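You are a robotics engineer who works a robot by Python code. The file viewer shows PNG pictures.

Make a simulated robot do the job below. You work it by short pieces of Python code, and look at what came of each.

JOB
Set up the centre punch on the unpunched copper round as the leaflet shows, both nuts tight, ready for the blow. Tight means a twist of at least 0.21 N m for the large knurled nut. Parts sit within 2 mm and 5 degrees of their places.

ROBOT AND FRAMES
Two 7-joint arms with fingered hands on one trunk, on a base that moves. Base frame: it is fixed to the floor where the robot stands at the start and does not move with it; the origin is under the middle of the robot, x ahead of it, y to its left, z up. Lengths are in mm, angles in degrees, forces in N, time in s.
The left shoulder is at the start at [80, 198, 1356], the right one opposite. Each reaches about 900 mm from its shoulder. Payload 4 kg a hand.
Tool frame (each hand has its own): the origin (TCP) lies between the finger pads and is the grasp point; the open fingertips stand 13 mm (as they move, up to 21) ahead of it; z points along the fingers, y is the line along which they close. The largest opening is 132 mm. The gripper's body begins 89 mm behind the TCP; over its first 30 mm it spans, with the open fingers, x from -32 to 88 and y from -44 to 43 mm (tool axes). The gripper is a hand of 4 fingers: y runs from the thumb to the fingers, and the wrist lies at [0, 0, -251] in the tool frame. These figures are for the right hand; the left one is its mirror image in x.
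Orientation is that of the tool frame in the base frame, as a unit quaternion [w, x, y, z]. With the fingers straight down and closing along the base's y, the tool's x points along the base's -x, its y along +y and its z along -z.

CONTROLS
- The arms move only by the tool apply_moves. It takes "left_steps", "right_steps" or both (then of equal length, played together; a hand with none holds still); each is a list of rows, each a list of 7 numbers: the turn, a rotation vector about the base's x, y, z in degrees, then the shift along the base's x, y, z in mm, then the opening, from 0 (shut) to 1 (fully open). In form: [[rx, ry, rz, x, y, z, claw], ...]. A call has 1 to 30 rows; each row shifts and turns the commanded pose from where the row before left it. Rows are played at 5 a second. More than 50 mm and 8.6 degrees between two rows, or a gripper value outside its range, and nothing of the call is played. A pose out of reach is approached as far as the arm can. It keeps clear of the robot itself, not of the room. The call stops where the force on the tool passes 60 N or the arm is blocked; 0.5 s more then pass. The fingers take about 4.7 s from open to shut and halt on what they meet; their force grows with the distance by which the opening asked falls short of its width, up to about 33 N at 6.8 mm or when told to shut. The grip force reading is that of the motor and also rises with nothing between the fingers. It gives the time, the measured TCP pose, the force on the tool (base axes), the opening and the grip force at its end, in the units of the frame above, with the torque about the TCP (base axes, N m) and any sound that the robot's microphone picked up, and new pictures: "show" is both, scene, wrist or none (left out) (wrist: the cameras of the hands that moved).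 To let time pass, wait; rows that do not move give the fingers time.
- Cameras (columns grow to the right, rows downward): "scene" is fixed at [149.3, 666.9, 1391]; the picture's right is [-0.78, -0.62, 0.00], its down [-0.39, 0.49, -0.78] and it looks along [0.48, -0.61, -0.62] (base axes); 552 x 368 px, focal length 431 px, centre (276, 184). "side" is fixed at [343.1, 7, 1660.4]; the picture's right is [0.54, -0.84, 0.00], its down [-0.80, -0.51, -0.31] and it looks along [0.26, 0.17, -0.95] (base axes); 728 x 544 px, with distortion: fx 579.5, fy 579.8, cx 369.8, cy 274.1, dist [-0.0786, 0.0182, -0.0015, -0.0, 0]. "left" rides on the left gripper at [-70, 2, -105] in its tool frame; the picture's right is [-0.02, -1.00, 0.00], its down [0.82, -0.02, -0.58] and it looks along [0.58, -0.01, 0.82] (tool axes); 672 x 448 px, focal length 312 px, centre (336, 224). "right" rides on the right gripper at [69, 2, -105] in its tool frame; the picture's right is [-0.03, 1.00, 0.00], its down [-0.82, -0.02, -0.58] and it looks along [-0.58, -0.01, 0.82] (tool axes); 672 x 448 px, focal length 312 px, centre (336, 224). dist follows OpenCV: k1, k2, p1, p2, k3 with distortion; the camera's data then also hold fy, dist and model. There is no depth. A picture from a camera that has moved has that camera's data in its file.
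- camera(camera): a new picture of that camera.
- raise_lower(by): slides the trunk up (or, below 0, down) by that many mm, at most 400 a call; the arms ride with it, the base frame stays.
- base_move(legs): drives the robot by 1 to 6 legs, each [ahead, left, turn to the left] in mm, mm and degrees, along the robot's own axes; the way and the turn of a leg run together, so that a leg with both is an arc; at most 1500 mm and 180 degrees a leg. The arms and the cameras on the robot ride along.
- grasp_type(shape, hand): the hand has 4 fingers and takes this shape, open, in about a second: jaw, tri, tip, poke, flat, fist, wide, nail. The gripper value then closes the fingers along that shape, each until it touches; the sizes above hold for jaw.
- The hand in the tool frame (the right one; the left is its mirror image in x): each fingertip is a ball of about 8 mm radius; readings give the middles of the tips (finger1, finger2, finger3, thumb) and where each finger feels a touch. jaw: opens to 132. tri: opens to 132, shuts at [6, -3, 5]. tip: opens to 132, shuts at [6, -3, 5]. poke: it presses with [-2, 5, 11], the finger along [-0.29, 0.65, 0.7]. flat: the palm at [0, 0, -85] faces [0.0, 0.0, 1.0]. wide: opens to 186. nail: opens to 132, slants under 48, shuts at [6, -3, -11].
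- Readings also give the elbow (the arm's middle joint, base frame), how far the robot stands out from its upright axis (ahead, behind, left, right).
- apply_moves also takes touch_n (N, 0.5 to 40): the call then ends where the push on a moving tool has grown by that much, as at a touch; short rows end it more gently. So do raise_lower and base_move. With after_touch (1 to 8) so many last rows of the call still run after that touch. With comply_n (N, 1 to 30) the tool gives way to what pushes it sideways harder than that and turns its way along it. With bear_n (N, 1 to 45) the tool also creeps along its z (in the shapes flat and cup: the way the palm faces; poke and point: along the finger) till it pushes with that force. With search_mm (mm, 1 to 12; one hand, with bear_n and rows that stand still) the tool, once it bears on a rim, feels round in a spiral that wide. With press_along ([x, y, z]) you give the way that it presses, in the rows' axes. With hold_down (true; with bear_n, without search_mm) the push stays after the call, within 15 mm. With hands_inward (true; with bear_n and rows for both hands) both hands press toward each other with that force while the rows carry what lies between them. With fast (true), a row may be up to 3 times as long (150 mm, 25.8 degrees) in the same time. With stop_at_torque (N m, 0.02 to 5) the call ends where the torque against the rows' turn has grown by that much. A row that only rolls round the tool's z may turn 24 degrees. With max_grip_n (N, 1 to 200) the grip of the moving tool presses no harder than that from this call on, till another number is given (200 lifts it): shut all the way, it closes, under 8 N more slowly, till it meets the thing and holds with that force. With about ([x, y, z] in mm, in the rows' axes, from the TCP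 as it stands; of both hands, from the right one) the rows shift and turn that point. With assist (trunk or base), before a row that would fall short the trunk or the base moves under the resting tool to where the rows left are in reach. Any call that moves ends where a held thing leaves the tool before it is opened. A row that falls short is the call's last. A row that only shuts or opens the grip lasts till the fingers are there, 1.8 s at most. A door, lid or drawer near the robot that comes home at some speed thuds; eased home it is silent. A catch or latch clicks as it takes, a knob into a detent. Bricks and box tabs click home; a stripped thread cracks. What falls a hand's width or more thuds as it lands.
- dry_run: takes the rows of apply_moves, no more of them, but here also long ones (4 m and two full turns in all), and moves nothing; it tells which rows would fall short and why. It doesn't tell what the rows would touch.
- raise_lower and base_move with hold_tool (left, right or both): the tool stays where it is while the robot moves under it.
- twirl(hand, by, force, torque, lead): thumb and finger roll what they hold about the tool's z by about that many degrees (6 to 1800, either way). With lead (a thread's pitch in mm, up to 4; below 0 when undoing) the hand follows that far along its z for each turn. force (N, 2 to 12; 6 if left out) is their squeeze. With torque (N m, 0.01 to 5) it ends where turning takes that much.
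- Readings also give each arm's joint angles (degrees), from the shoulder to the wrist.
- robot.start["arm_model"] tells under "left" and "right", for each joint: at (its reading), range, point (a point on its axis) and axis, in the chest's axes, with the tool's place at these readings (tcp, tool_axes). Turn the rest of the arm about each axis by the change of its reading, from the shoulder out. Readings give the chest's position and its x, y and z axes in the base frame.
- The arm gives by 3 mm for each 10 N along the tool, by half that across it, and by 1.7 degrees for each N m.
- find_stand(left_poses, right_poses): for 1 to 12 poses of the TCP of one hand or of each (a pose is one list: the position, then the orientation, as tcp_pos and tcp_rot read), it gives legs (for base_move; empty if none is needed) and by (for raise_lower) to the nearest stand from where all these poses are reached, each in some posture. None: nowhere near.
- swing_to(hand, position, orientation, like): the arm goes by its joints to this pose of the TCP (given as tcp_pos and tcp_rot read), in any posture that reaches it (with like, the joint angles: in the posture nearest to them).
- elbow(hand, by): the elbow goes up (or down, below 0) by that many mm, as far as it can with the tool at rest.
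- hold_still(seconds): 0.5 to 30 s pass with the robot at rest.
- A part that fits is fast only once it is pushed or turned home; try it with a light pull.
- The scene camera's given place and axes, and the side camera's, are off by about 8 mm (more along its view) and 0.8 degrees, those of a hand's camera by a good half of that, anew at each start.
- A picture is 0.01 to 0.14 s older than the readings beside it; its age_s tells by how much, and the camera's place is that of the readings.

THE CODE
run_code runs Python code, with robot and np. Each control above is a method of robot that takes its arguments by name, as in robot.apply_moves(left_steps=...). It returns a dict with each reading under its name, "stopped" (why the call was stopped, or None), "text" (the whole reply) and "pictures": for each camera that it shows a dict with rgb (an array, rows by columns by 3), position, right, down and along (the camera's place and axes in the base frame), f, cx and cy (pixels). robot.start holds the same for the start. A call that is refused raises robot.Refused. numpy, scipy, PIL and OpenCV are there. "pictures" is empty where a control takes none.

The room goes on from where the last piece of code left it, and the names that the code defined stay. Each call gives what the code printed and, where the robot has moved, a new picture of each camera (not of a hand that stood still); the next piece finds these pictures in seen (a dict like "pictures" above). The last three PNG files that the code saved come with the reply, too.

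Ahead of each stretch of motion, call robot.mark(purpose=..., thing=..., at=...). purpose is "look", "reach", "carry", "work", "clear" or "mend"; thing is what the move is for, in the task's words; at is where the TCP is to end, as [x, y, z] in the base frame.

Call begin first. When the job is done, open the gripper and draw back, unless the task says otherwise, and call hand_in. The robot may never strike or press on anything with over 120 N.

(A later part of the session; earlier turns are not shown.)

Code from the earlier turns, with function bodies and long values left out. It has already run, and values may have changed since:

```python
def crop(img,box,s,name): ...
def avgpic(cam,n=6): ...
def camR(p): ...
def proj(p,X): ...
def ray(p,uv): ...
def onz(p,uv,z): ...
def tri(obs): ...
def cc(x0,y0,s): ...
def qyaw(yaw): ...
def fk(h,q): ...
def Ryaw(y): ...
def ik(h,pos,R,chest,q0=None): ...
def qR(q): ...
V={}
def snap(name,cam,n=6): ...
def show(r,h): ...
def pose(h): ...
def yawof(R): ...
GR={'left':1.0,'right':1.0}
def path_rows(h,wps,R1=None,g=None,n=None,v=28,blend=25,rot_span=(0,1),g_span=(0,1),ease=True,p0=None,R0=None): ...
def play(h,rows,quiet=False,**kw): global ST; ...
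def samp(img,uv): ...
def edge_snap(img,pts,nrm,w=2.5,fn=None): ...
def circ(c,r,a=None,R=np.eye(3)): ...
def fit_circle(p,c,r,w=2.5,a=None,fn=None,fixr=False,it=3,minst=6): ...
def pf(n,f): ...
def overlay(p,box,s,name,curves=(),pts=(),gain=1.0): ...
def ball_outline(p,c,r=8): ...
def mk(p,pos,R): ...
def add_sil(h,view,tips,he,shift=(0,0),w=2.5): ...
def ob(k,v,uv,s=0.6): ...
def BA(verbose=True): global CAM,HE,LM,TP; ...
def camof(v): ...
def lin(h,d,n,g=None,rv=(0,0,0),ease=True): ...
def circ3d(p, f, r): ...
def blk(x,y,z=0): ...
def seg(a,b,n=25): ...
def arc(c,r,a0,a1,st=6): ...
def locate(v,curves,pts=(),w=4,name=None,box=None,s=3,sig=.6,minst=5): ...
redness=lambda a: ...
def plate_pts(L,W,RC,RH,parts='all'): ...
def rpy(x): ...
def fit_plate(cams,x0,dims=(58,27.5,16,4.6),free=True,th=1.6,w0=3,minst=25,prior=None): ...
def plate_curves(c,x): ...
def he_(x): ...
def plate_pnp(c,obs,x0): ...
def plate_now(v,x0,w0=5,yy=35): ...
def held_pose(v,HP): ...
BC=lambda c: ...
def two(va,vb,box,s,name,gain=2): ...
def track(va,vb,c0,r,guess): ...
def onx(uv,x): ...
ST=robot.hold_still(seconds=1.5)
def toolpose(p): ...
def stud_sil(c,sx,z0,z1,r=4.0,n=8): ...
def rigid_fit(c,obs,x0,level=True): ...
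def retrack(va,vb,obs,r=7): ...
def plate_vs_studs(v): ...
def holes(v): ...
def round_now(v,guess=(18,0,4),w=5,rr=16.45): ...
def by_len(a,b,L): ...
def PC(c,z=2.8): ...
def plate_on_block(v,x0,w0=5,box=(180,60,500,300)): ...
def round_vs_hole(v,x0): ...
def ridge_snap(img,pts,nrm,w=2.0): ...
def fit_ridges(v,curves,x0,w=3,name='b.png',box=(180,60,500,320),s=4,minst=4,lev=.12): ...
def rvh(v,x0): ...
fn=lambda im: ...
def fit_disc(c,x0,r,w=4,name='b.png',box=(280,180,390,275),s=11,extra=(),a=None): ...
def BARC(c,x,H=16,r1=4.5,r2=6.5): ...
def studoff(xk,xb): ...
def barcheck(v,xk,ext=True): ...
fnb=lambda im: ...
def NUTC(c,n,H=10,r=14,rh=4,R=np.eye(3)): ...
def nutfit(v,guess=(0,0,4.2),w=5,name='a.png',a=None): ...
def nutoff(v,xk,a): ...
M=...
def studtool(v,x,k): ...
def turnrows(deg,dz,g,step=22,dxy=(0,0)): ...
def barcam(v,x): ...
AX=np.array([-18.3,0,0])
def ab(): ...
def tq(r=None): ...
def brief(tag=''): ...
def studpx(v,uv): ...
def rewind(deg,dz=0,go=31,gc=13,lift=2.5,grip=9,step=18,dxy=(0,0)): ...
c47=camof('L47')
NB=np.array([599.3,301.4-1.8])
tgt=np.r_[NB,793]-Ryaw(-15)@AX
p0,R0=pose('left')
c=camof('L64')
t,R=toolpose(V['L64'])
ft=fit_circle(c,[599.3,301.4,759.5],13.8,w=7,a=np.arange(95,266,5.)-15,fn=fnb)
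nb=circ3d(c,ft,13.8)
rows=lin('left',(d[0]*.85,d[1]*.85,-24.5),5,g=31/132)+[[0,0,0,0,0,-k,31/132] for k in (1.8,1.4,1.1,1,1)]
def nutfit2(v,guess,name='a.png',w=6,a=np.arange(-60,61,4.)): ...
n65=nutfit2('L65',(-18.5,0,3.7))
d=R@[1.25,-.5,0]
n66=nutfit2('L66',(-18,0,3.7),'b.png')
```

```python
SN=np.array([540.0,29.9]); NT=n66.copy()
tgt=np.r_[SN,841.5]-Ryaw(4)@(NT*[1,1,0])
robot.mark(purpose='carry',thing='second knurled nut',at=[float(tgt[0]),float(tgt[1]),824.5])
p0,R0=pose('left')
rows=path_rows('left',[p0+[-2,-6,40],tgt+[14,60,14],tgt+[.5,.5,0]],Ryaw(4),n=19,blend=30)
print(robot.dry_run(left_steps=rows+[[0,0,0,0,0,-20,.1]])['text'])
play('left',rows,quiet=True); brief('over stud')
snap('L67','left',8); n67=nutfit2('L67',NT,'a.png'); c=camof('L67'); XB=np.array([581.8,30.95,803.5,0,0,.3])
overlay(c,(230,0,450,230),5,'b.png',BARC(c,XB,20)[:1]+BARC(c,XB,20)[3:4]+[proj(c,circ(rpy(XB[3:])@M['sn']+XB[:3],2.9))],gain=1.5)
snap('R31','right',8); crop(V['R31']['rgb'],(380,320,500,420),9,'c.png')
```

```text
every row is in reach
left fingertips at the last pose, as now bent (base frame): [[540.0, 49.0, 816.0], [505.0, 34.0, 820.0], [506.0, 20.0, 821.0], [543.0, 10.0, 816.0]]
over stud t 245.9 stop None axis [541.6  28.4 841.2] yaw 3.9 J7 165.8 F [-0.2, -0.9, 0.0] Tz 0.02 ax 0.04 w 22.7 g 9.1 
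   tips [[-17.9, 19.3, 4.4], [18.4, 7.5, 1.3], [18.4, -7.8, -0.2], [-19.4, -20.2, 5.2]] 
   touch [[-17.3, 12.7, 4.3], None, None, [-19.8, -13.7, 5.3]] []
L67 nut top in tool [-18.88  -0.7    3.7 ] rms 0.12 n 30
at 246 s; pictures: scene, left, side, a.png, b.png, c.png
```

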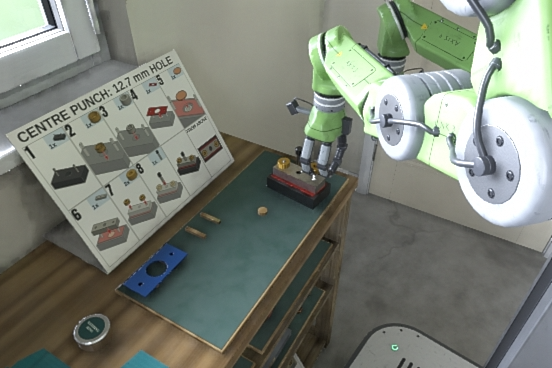

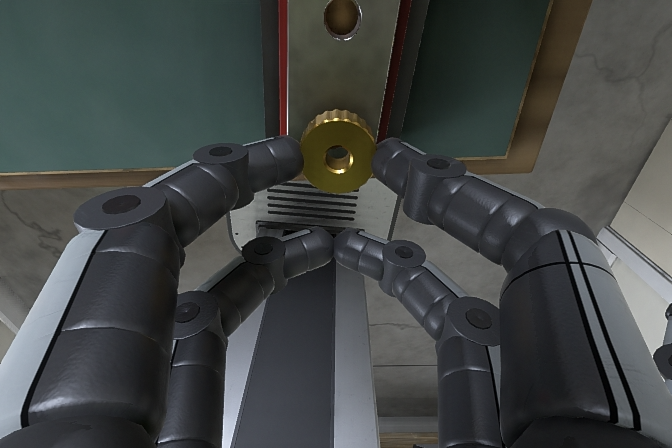

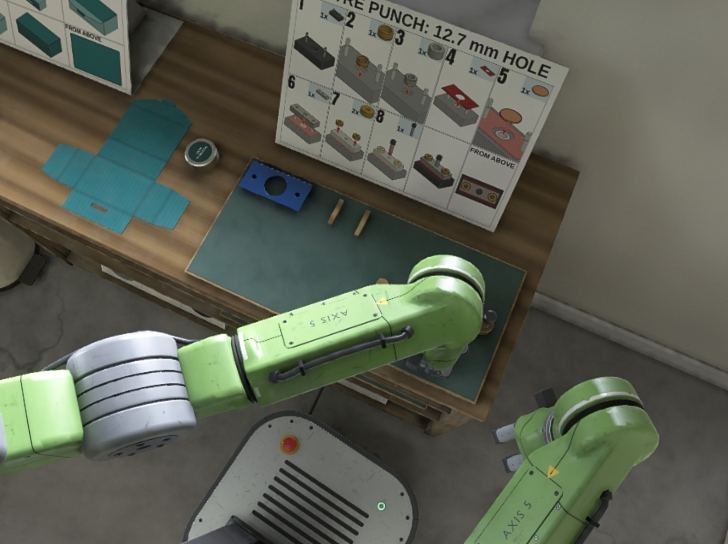

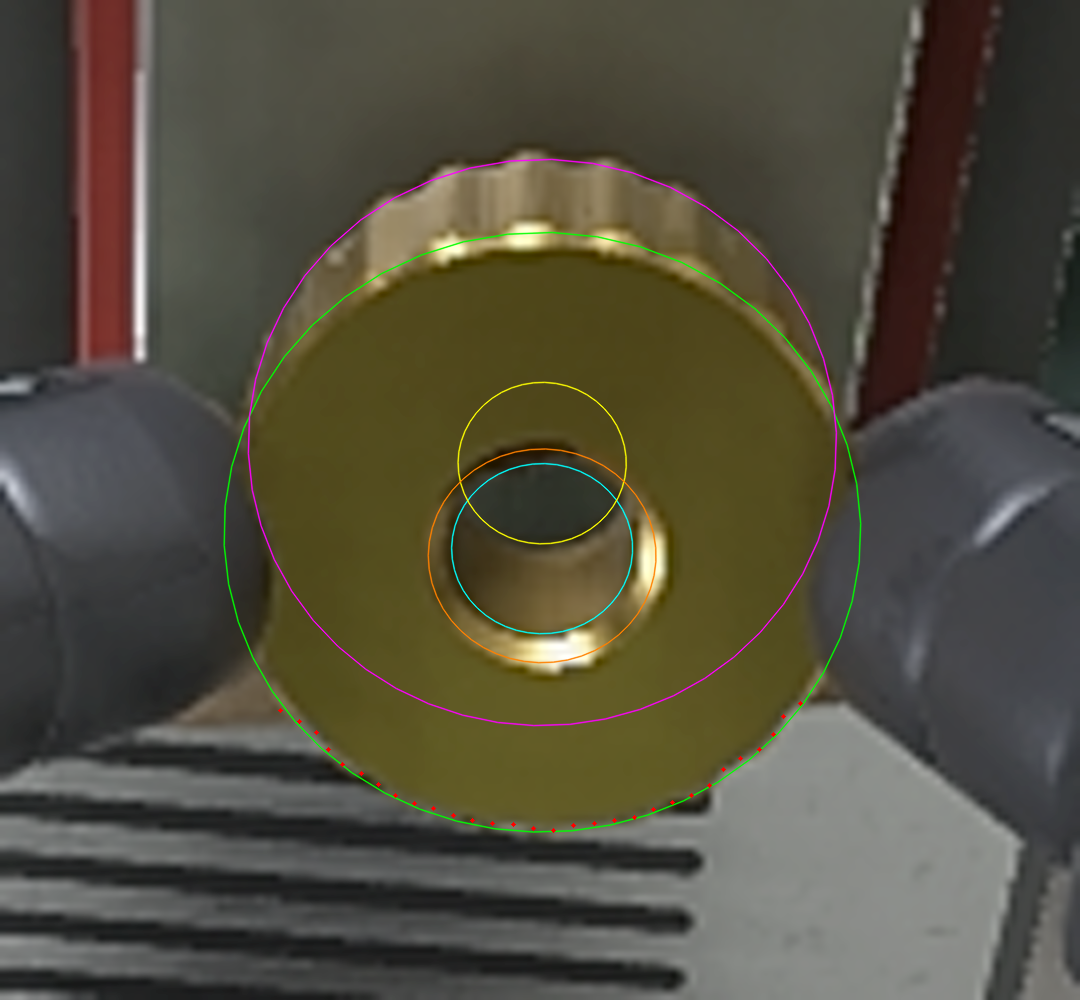

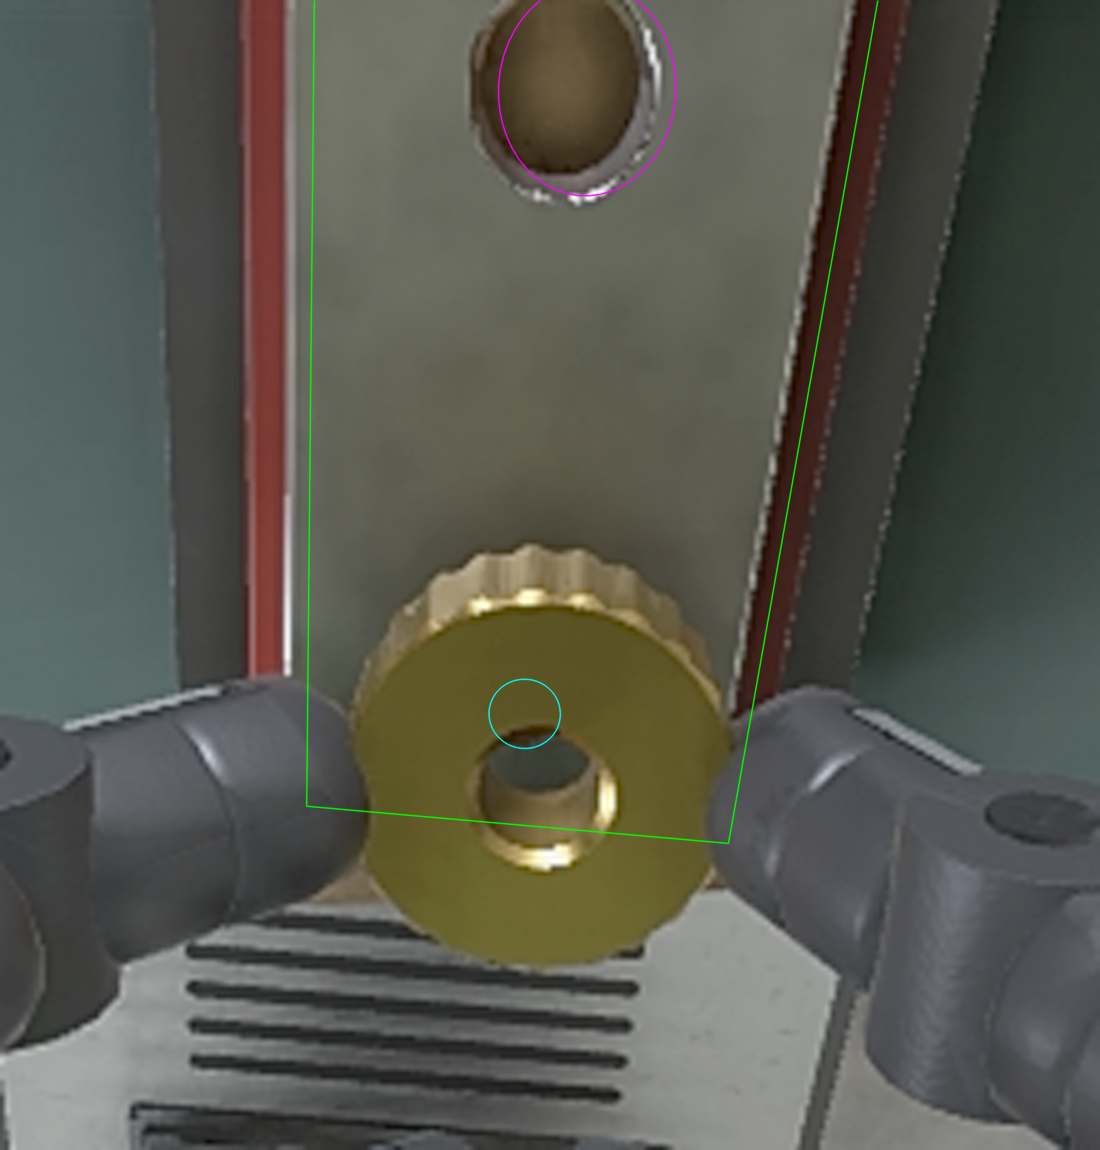

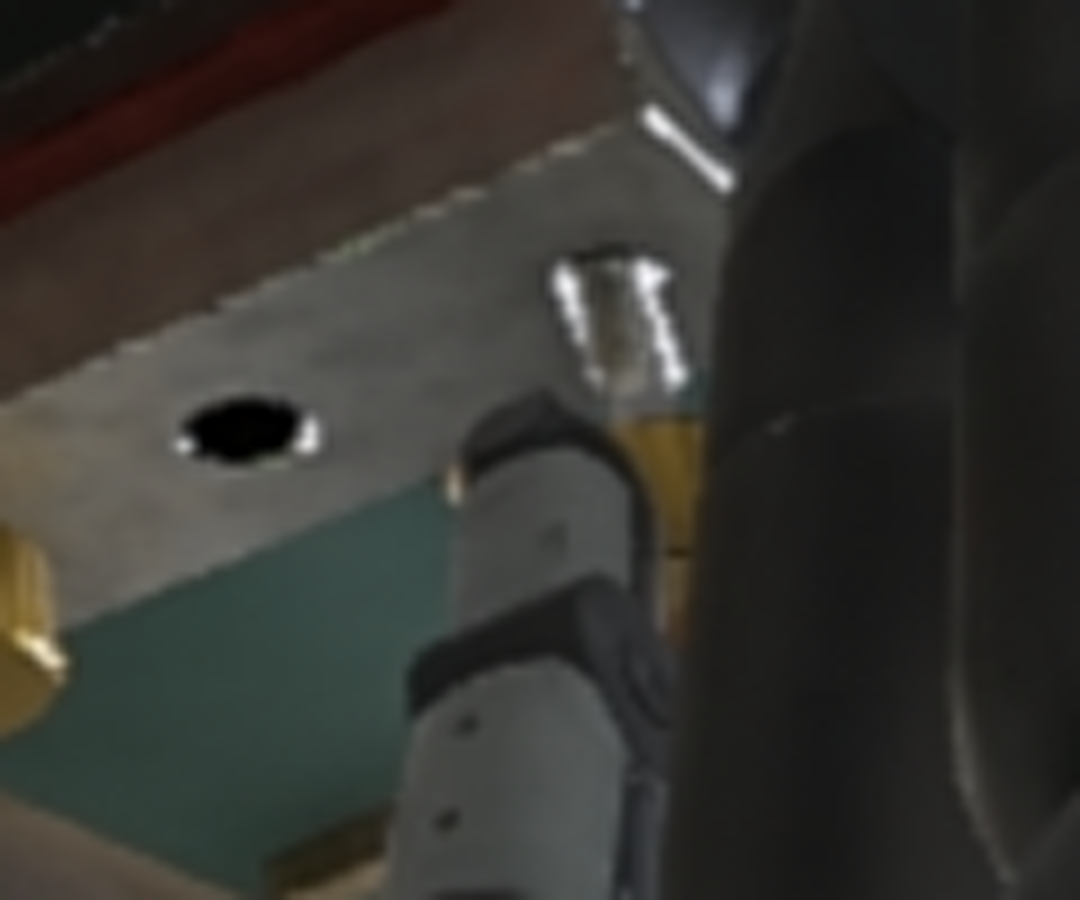

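```python
B=cc(230,0,5)
zb=803.5
for n,u,z in (('blockL1',B(153,20),zb-22.7),('blockL2',B(177,660),zb-22.7),('blockR1',B(993,20),zb-22.7),('blockR2',B(860,665),zb-22.7),('barL1',B(293,20),zb),('barL2',B(287,660),zb),('barR1',B(849,20),zb),('barR2',B(741,680),zb),('hole',B(565,89),zb),('holeL',B(468,85),zb),('holeR',B(662,90),zb),('holeB',B(560,204),zb)): print(n,onz(c,u,z))
c2=camof('L62'); overlay(c2,(400,0,660,160),5,'a.png',BARC(c2,XB,20)[:1]+BARC(c2,XB,20)[3:4]+[proj(c2,circ(rpy(XB[3:])@M['sn']+XB[:3],2.9))],gain=1.3)
t,R=toolpose(V['L67']); print('nut bottom',t+R@(NT+[0,0,12]),np.degrees(R[:2,2]))
```

```text
blockL1 [582.89  67.21 780.8 ]
blockL2 [528.46  67.01 780.8 ]
blockR1 [589.6  -2.7 780.8]
blockR2 [534.92  -3.41 780.8 ]
barL1 [584.13  52.48 803.5 ]
barL2 [537.45  52.59 803.5 ]
barR1 [587.94  12.79 803.5 ]
barR2 [539.64  12.19 803.5 ]
hole [581.89  32.59 803.5 ]
holeL [581.46  39.68 803.5 ]
holeR [582.51  25.51 803.5 ]
holeB [574.62  32.18 803.5 ]
nut bottom [540.85  30.18 825.53] [0.06 0.27]
at 246 s; pictures: a.png
```

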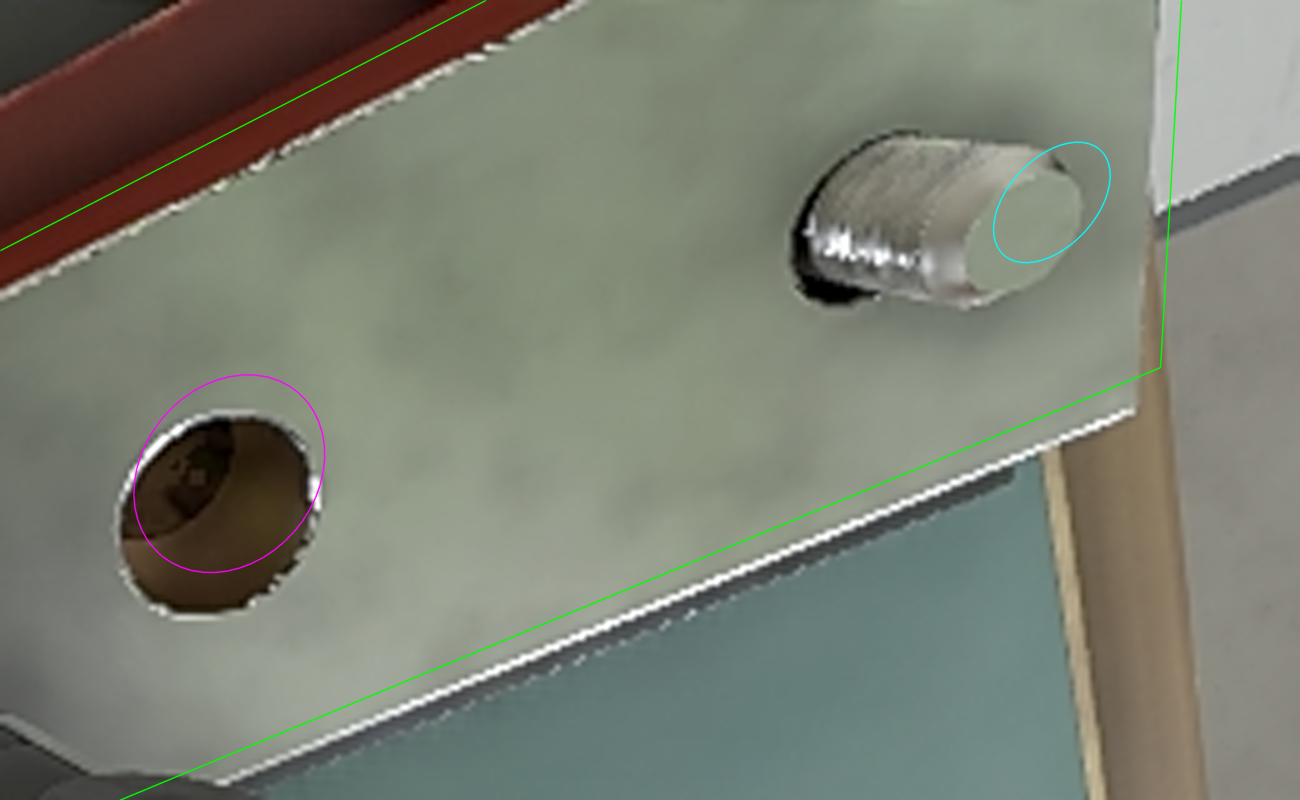

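```python
play('left',lin('left',(-1.0,1.3,-6.2),3),quiet=True); brief('near')
snap('L68','left',8); c=camof('L68'); t,R=toolpose(V['L68']); print('nut bottom',t+R@(NT+[0,0,12]))
NR=[seg((0,19.7,0),(-38,19.7,0),20),seg((0,-19.7,0),(-38,-19.7,0),20),arc([0,0,0],6.9,100,300,8)]
x68=fit_ridges('L68',NR,[581.85,32.6,803.5,0,0,.25],w=5,box=(260,0,420,200),s=5,lev=.03)
print('stud - nut',rpy(x68[3:])@[-42.3,-.55,14.1]+x68[:3]-(t+R@(NT+[0,0,12])))
pt=mk(V['L68'],*HE['left']); overlay(pt,(315,135,360,180),20,'a.png',NUTC(pt,NT,12,R=np.diag([1,-1,-1.]))[2:]+[proj(c,circ(rpy(x68[3:])@[-42.3,-.55,14.1]+x68[:3],2.9))],gain=1.5)
```

```text
near t 247.1 stop None axis [540.   32.  834.4] yaw 3.9 J7 165.8 F [0.3, 0.0, 0.0] Tz -0.04 ax -0.04 w 22.2 g 9.0 
   tips [[-17.5, 18.2, 3.5], [18.4, 7.5, 1.3], [17.9, -7.5, 2.1], [-19.4, -20.2, 5.2]] 
   touch [[-17.1, 13.2, 4.1], None, None, [-19.7, -15.2, 5.8]] []
nut bottom [540.2   32.35 818.96]
L68 fit [581.88  32.95 804.2   -0.     0.     0.16] n 62 med px 0.11
stud - nut [-0.62 -0.06 -0.66]
at 247 s; pictures: scene, left, side, b.png, a.png
```

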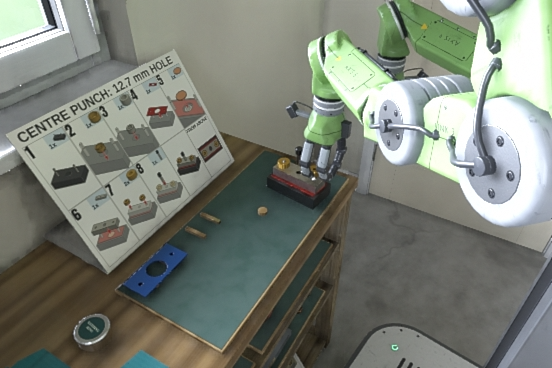

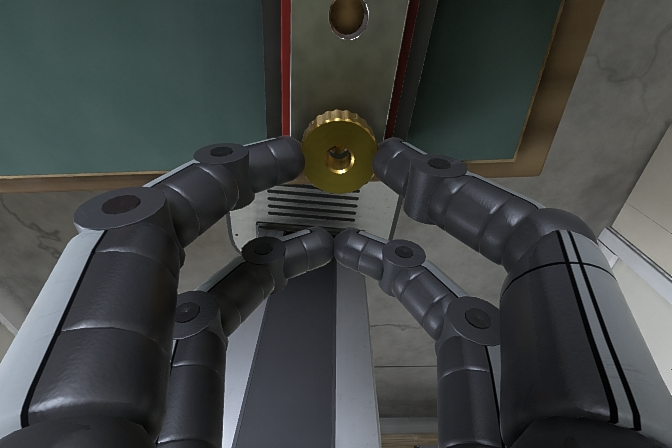

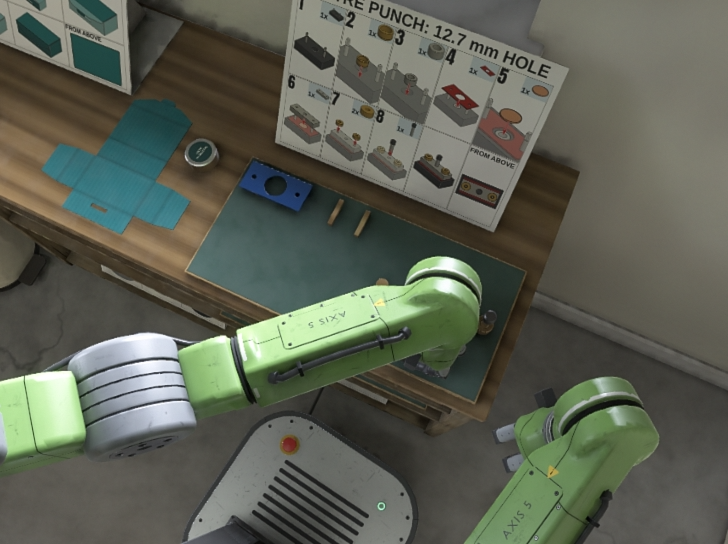

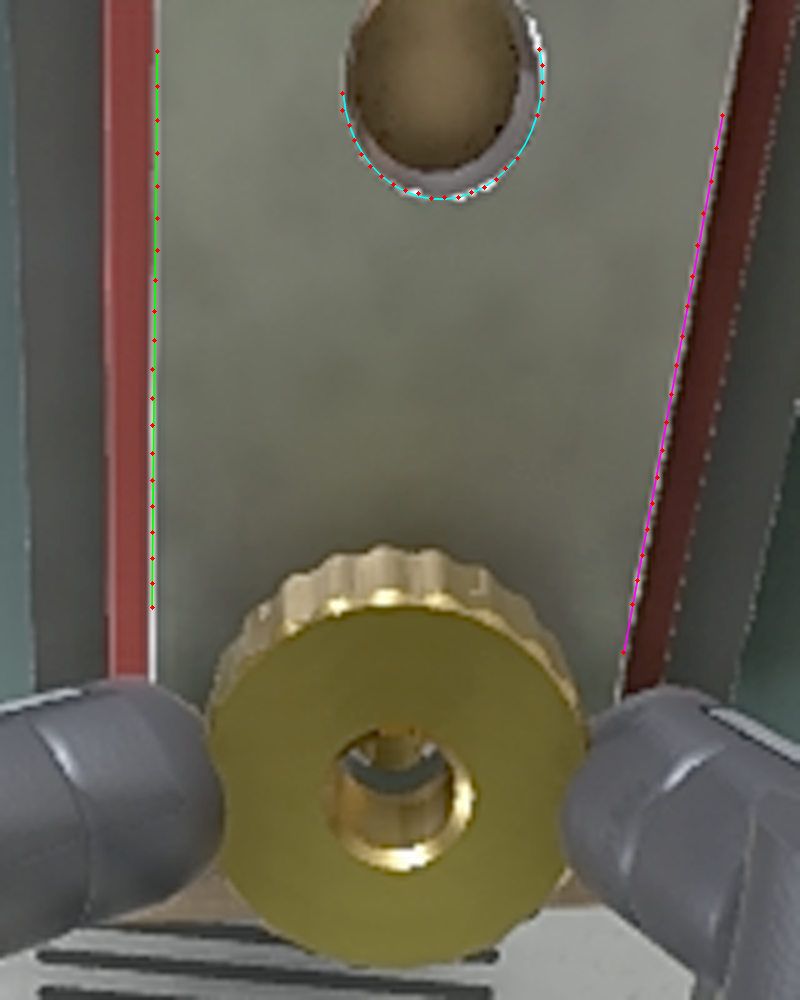

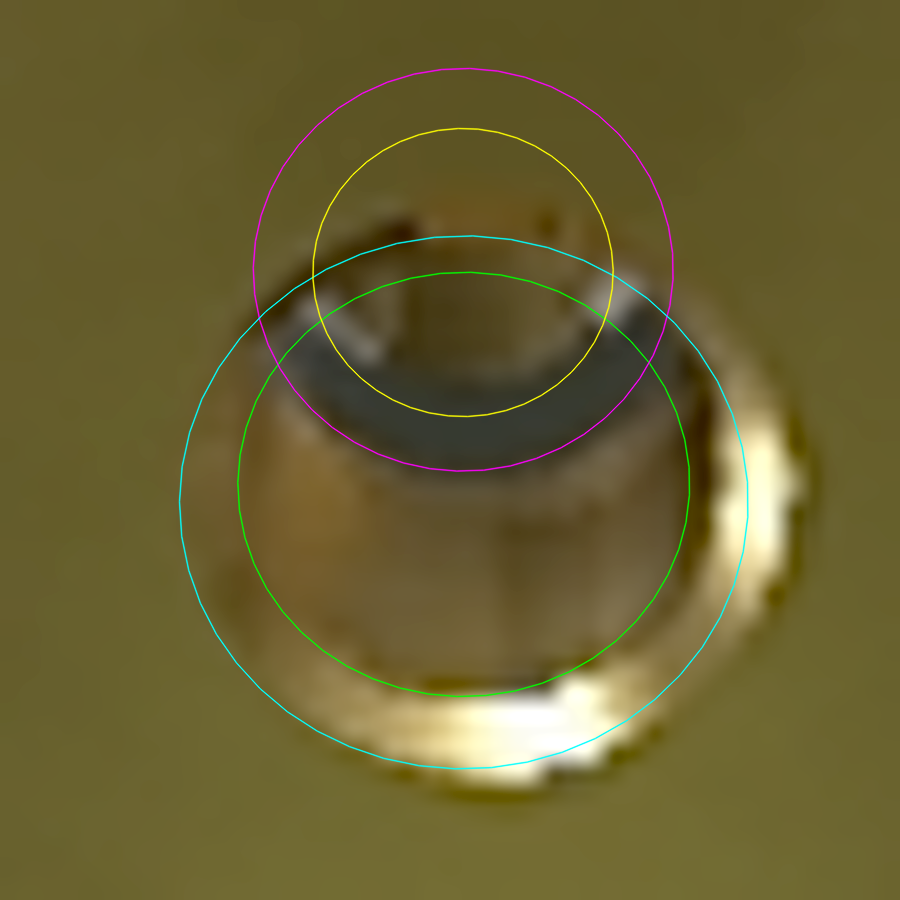

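```python
g=GR['left']
play('left',[[0,0,0,0,0,-k,g] for k in (1.2,1.5,1.5,1.5,1.5,1.3,1,1,.9,.8)],quiet=True,touch_n=2.5); brief('on')
snap('L69','left',8); n69=nutfit2('L69',NT,'a.png')
```

```text
on t 249.6 stop stopped in row 10 (left hand): the force on the tool changed by as much as was asked; the commanded pose now lies on the row's line, as far along as the tool got axis [539.2  31.6 822.1] yaw 3.8 J7 165.3 F [-2.0, -1.0, -0.8] Tz -0.03 ax -0.01 w 22.7 g 9.0 
   tips [[-17.5, 18.2, 3.5], [18.4, 7.5, 1.3], [17.9, -7.5, 2.1], [-17.9, -19.3, 4.6]] 
   touch [[-17.1, 13.7, 3.5], None, None, [-18.9, -15.6, 5.3]] []
L69 nut top in tool [-18.46  -1.17   3.7 ] rms 0.09 n 31
at 250 s; pictures: scene, left, side, a.png
```

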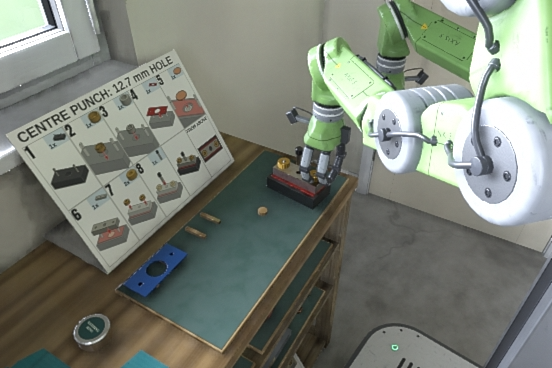

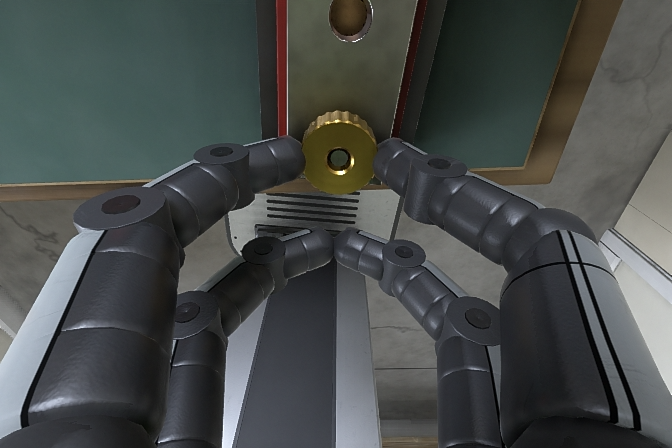

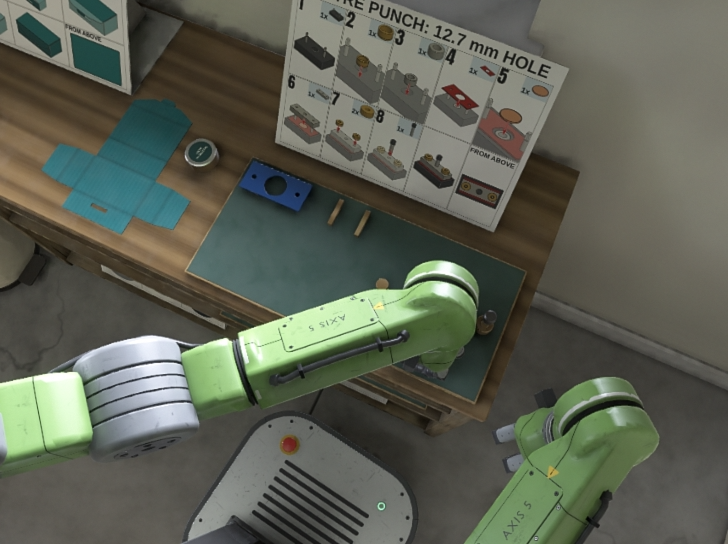

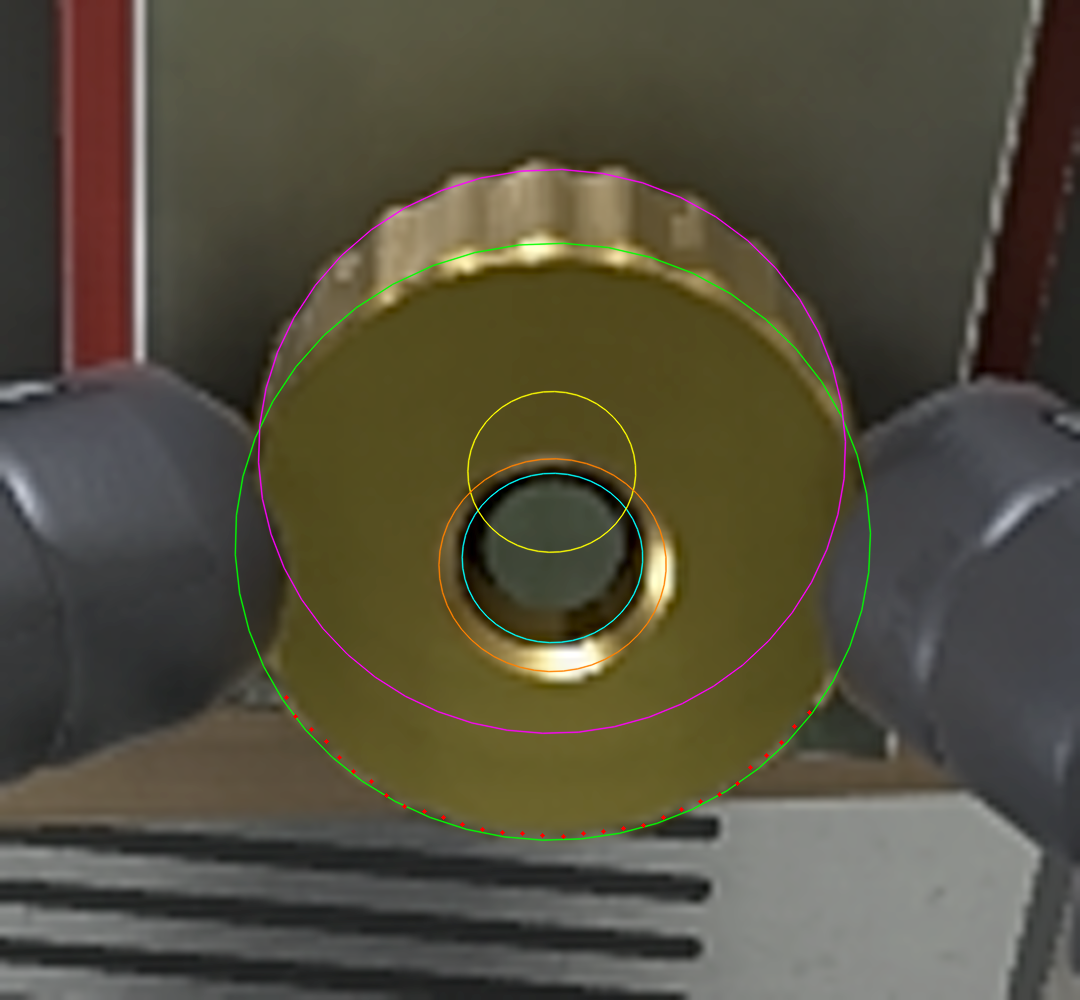

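```python
AX=np.array([-18.5,-1.0,0])
robot.mark(purpose='work',thing='second knurled nut',at=[526,19,820.5])
play('left',turnrows(-330,-1.6,13/132,13,dxy=(-.2,-.1)),quiet=True,about=ab(),stop_at_torque=.2,fast=True); brief('turn')
snap('L70','left',6); n70=nutfit2('L70',NT,'a.png')
```

```text
turn t 255.4 stop None axis [539.   29.6 822.1] yaw 33.7 J7 -153.9 F [-1.9, -1.4, 3.3] Tz 0.08 ax 0.08 w 20.0 g 8.8 
   tips [[-18.5, 18.0, 5.2], [18.4, 7.5, 1.3], [17.9, -7.5, 2.1], [-18.3, -19.2, 5.8]] 
   touch [[-17.8, 13.6, 4.7], None, None, [-18.7, -14.6, 5.2]] []
L70 nut top in tool [-18.37  -0.75   3.7 ] rms 0.13 n 31
at 255 s; pictures: scene, left, side, a.png
```

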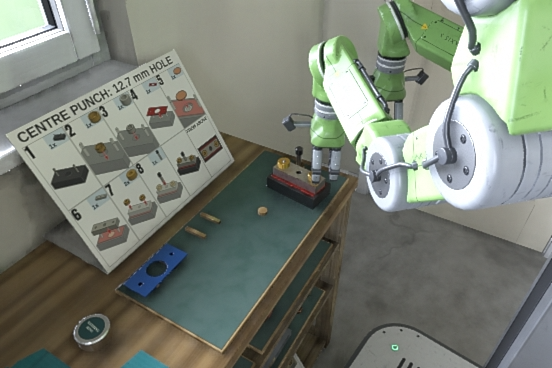

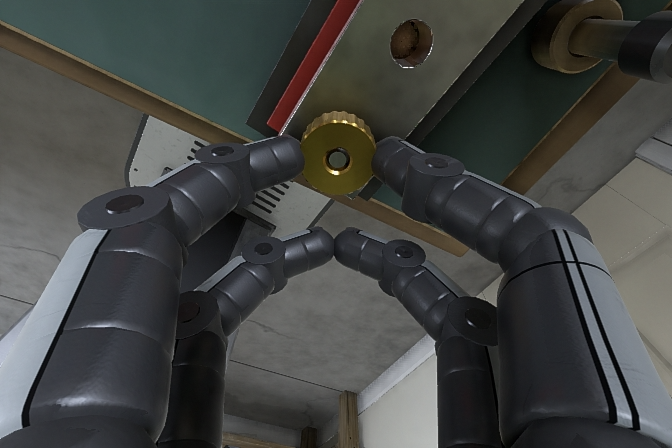

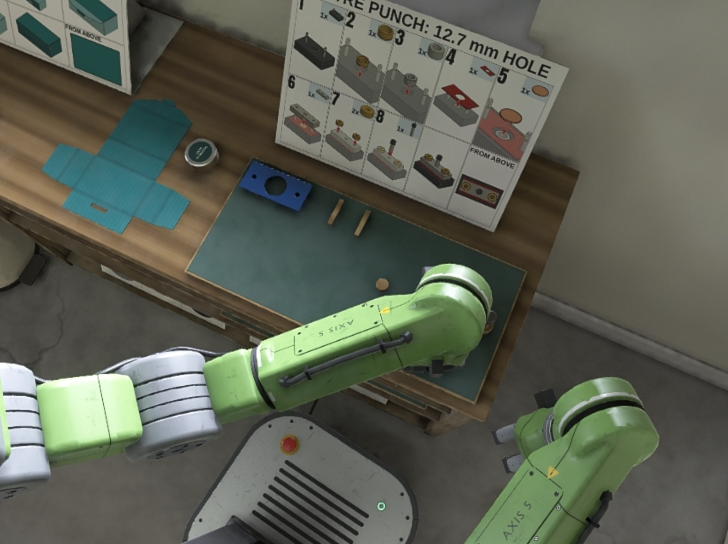

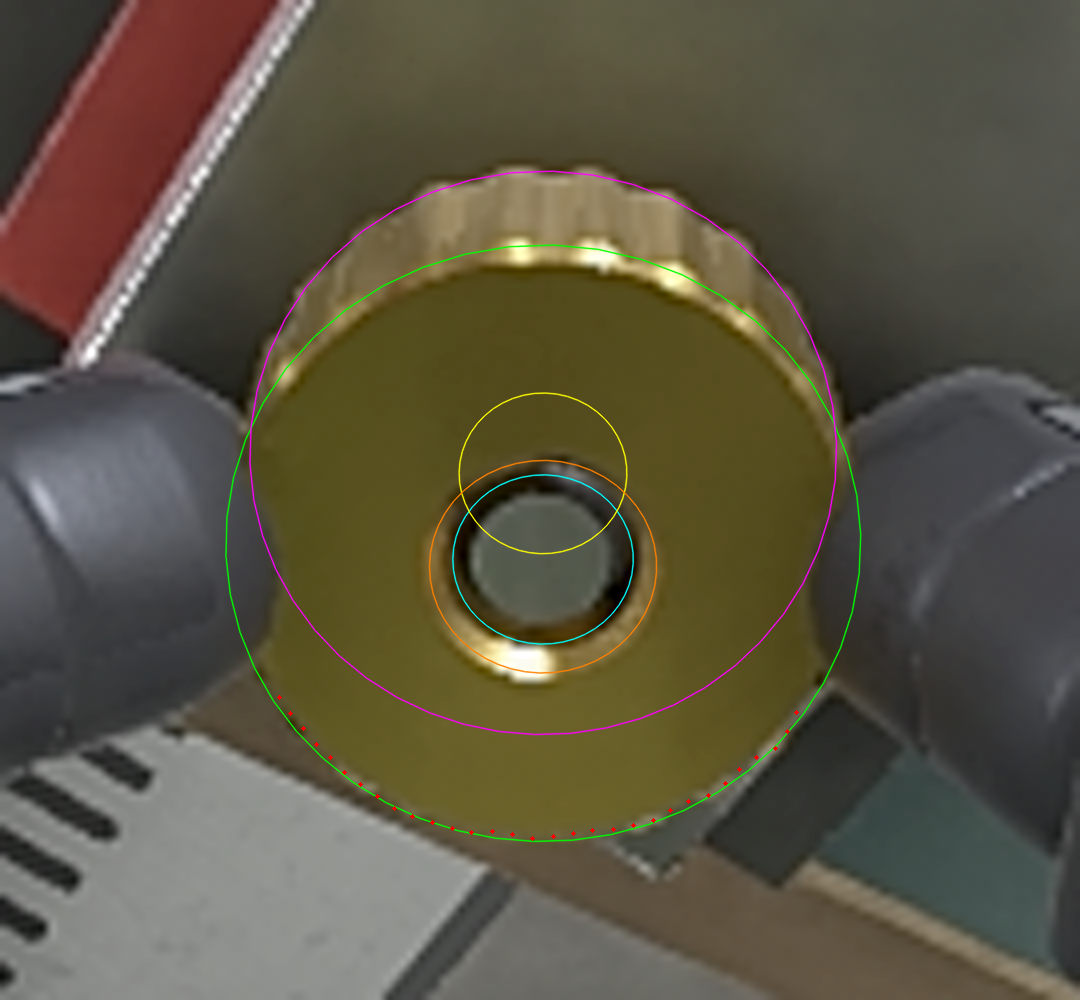

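```python
AX=np.array([-18.5,-.7,0])
rewind(330,dz=0,dxy=(-.3,-.3))
snap('L71','left',6); n71=nutfit2('L71',(-18.5,-.7,3),'a.png')
ok=ST['stopped'] is None and ST['left_grasp_force']>5 and abs(n71[0]+18.5)<2 and abs(n71[1])<2.2
if ok:
    AX=n71*[1,1,0]
    play('left',turnrows(-330,-1.1,13/132,13),quiet=True,about=ab(),stop_at_torque=.17,fast=True); brief('turn')
snap('L72','left',6); n72=nutfit2('L72',n71,'b.png')
```

```text
regrip t 262.0 stop None axis [541.4  29.9 821.5] yaw 3.8 J7 163.2 F [-0.4, -0.6, 0.3] Tz -0.02 ax -0.01 w 20.7 g 9.4 
   tips [[-18.3, 18.6, 4.8], [18.4, 7.5, 1.3], [17.9, -7.5, 2.1], [-18.3, -19.2, 5.8]] 
   touch [[-17.9, 13.4, 3.5], None, None, [-19.5, -13.4, 5.4]] []
L71 nut top in tool [-17.34  -0.14   3.  ] rms 0.09 n 31
turn t 267.7 stop None axis [539.6  31.  820.9] yaw 33.5 J7 -156.6 F [1.9, -1.8, -0.6] Tz -0.04 ax 0.00 w 20.7 g 8.7 
   tips [[-18.2, 18.0, 4.7], [18.4, 7.5, 1.3], [17.9, -7.5, 2.1], [-18.5, -20.1, 5.2]] 
   touch [[-19.8, 13.3, 5.1], None, None, [-18.9, -14.1, 4.1]] []
L72 nut top in tool [-17.55  -0.86   3.  ] rms 0.14 n 30
at 268 s; pictures: scene, side, a.png, b.png
```

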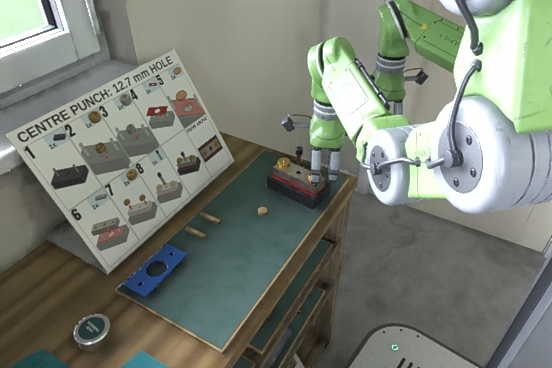

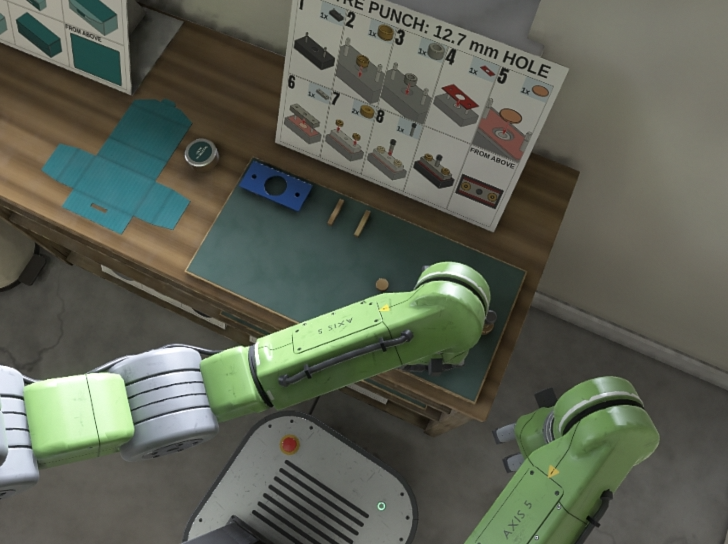

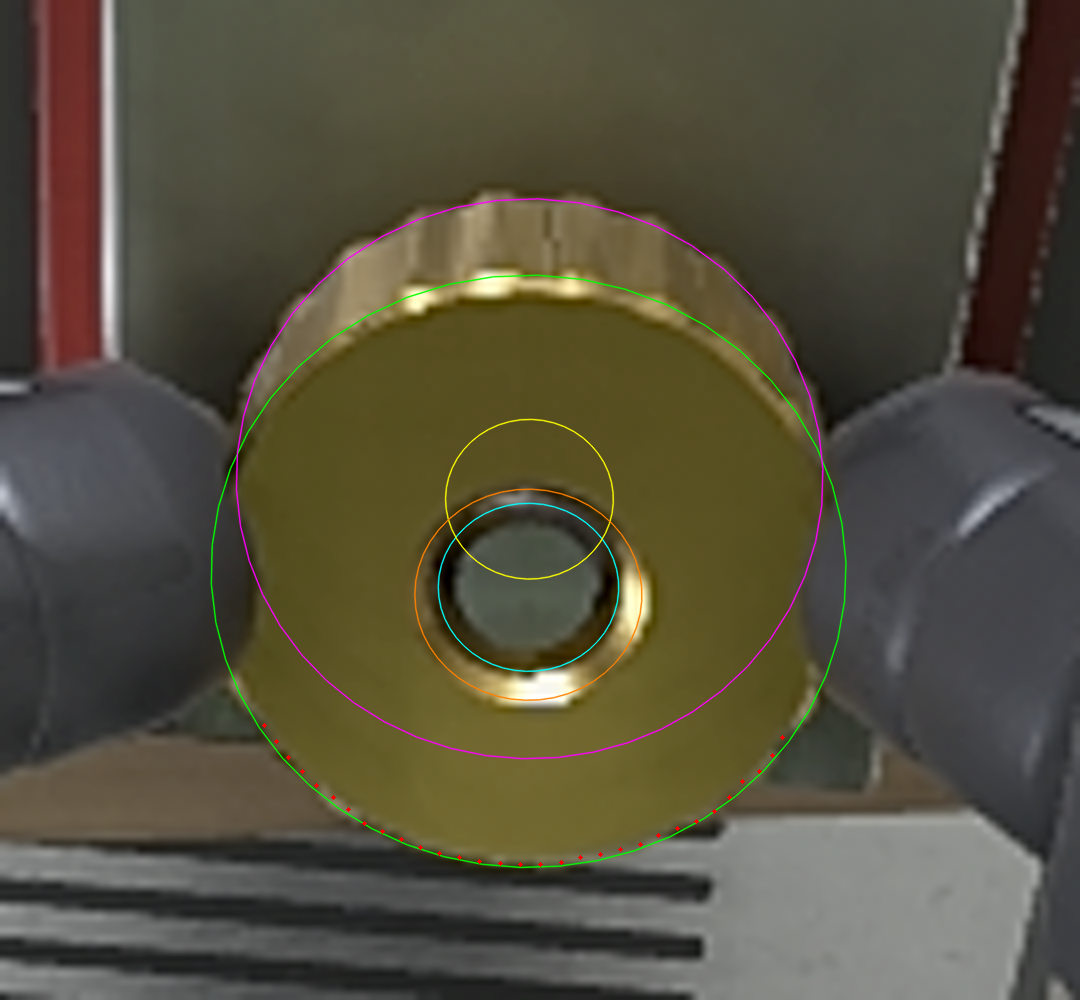

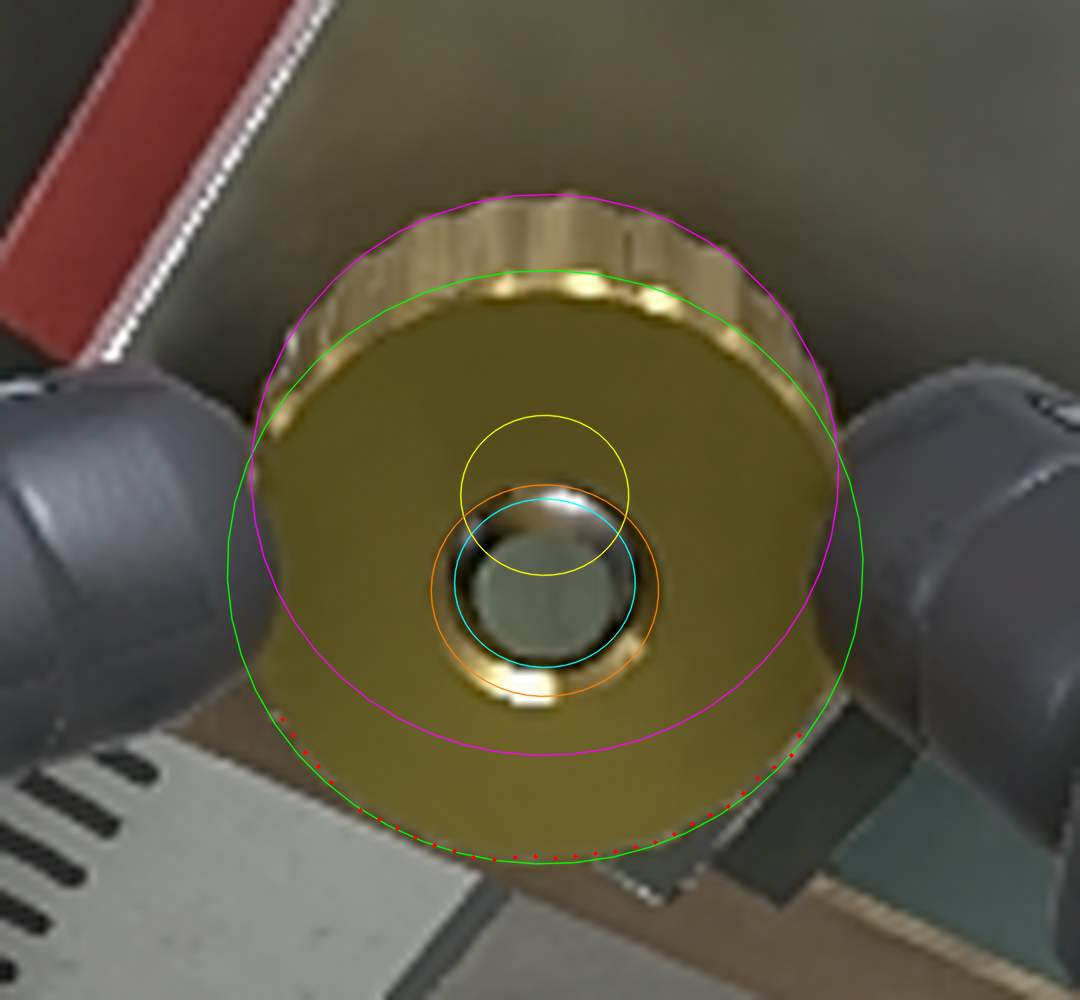

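```python
AX=np.array([-17.5,-.5,0])
rewind(332,dz=0,dxy=(-.5,-.2))
snap('L73','left',6); n73=nutfit2('L73',(-18.3,-.5,3),'a.png')
ok=ST['stopped'] is None and ST['left_grasp_force']>5 and abs(n73[0]+18.5)<2 and abs(n73[1])<2.2
if ok:
    AX=(n73*[1,1,0]+[-18.2,-.4,0])/2
    play('left',turnrows(-332,-1.0,13/132,13),quiet=True,about=ab(),stop_at_torque=.15,fast=True); brief('turn')
snap('L74','left',6); n74=nutfit2('L74',n73,'b.png')
```

```text
regrip t 273.7 stop None axis [539.4  30.1 821.1] yaw 5.7 J7 163.9 F [-1.2, 1.6, 0.8] Tz -0.01 ax -0.04 w 22.2 g 8.7 
   tips [[-17.6, 19.1, 3.3], [18.4, 7.5, 1.3], [17.9, -7.5, 2.1], [-18.1, -19.3, 4.5]] 
   touch [[-17.5, 13.4, 4.5], None, None, [-18.4, -14.3, 5.3]] []
L73 nut top in tool [-18.16  -0.31   3.  ] rms 0.10 n 31
turn t 279.5 stop None axis [539.6  30.9 820. ] yaw 33.6 J7 -157.9 F [1.1, -2.0, 0.4] Tz -0.04 ax 0.00 w 21.2 g 9.8 
   tips [[-18.2, 17.9, 5.0], [18.4, 7.5, 1.3], [17.9, -7.5, 2.1], [-17.6, -19.9, 5.6]] 
   touch [[-19.3, 12.1, 5.2], None, None, [-18.6, -14.7, 5.8]] []
L74 nut top in tool [-18.84  -1.41   3.  ] rms 0.08 n 31
at 279 s; pictures: scene, side, a.png, b.png
```

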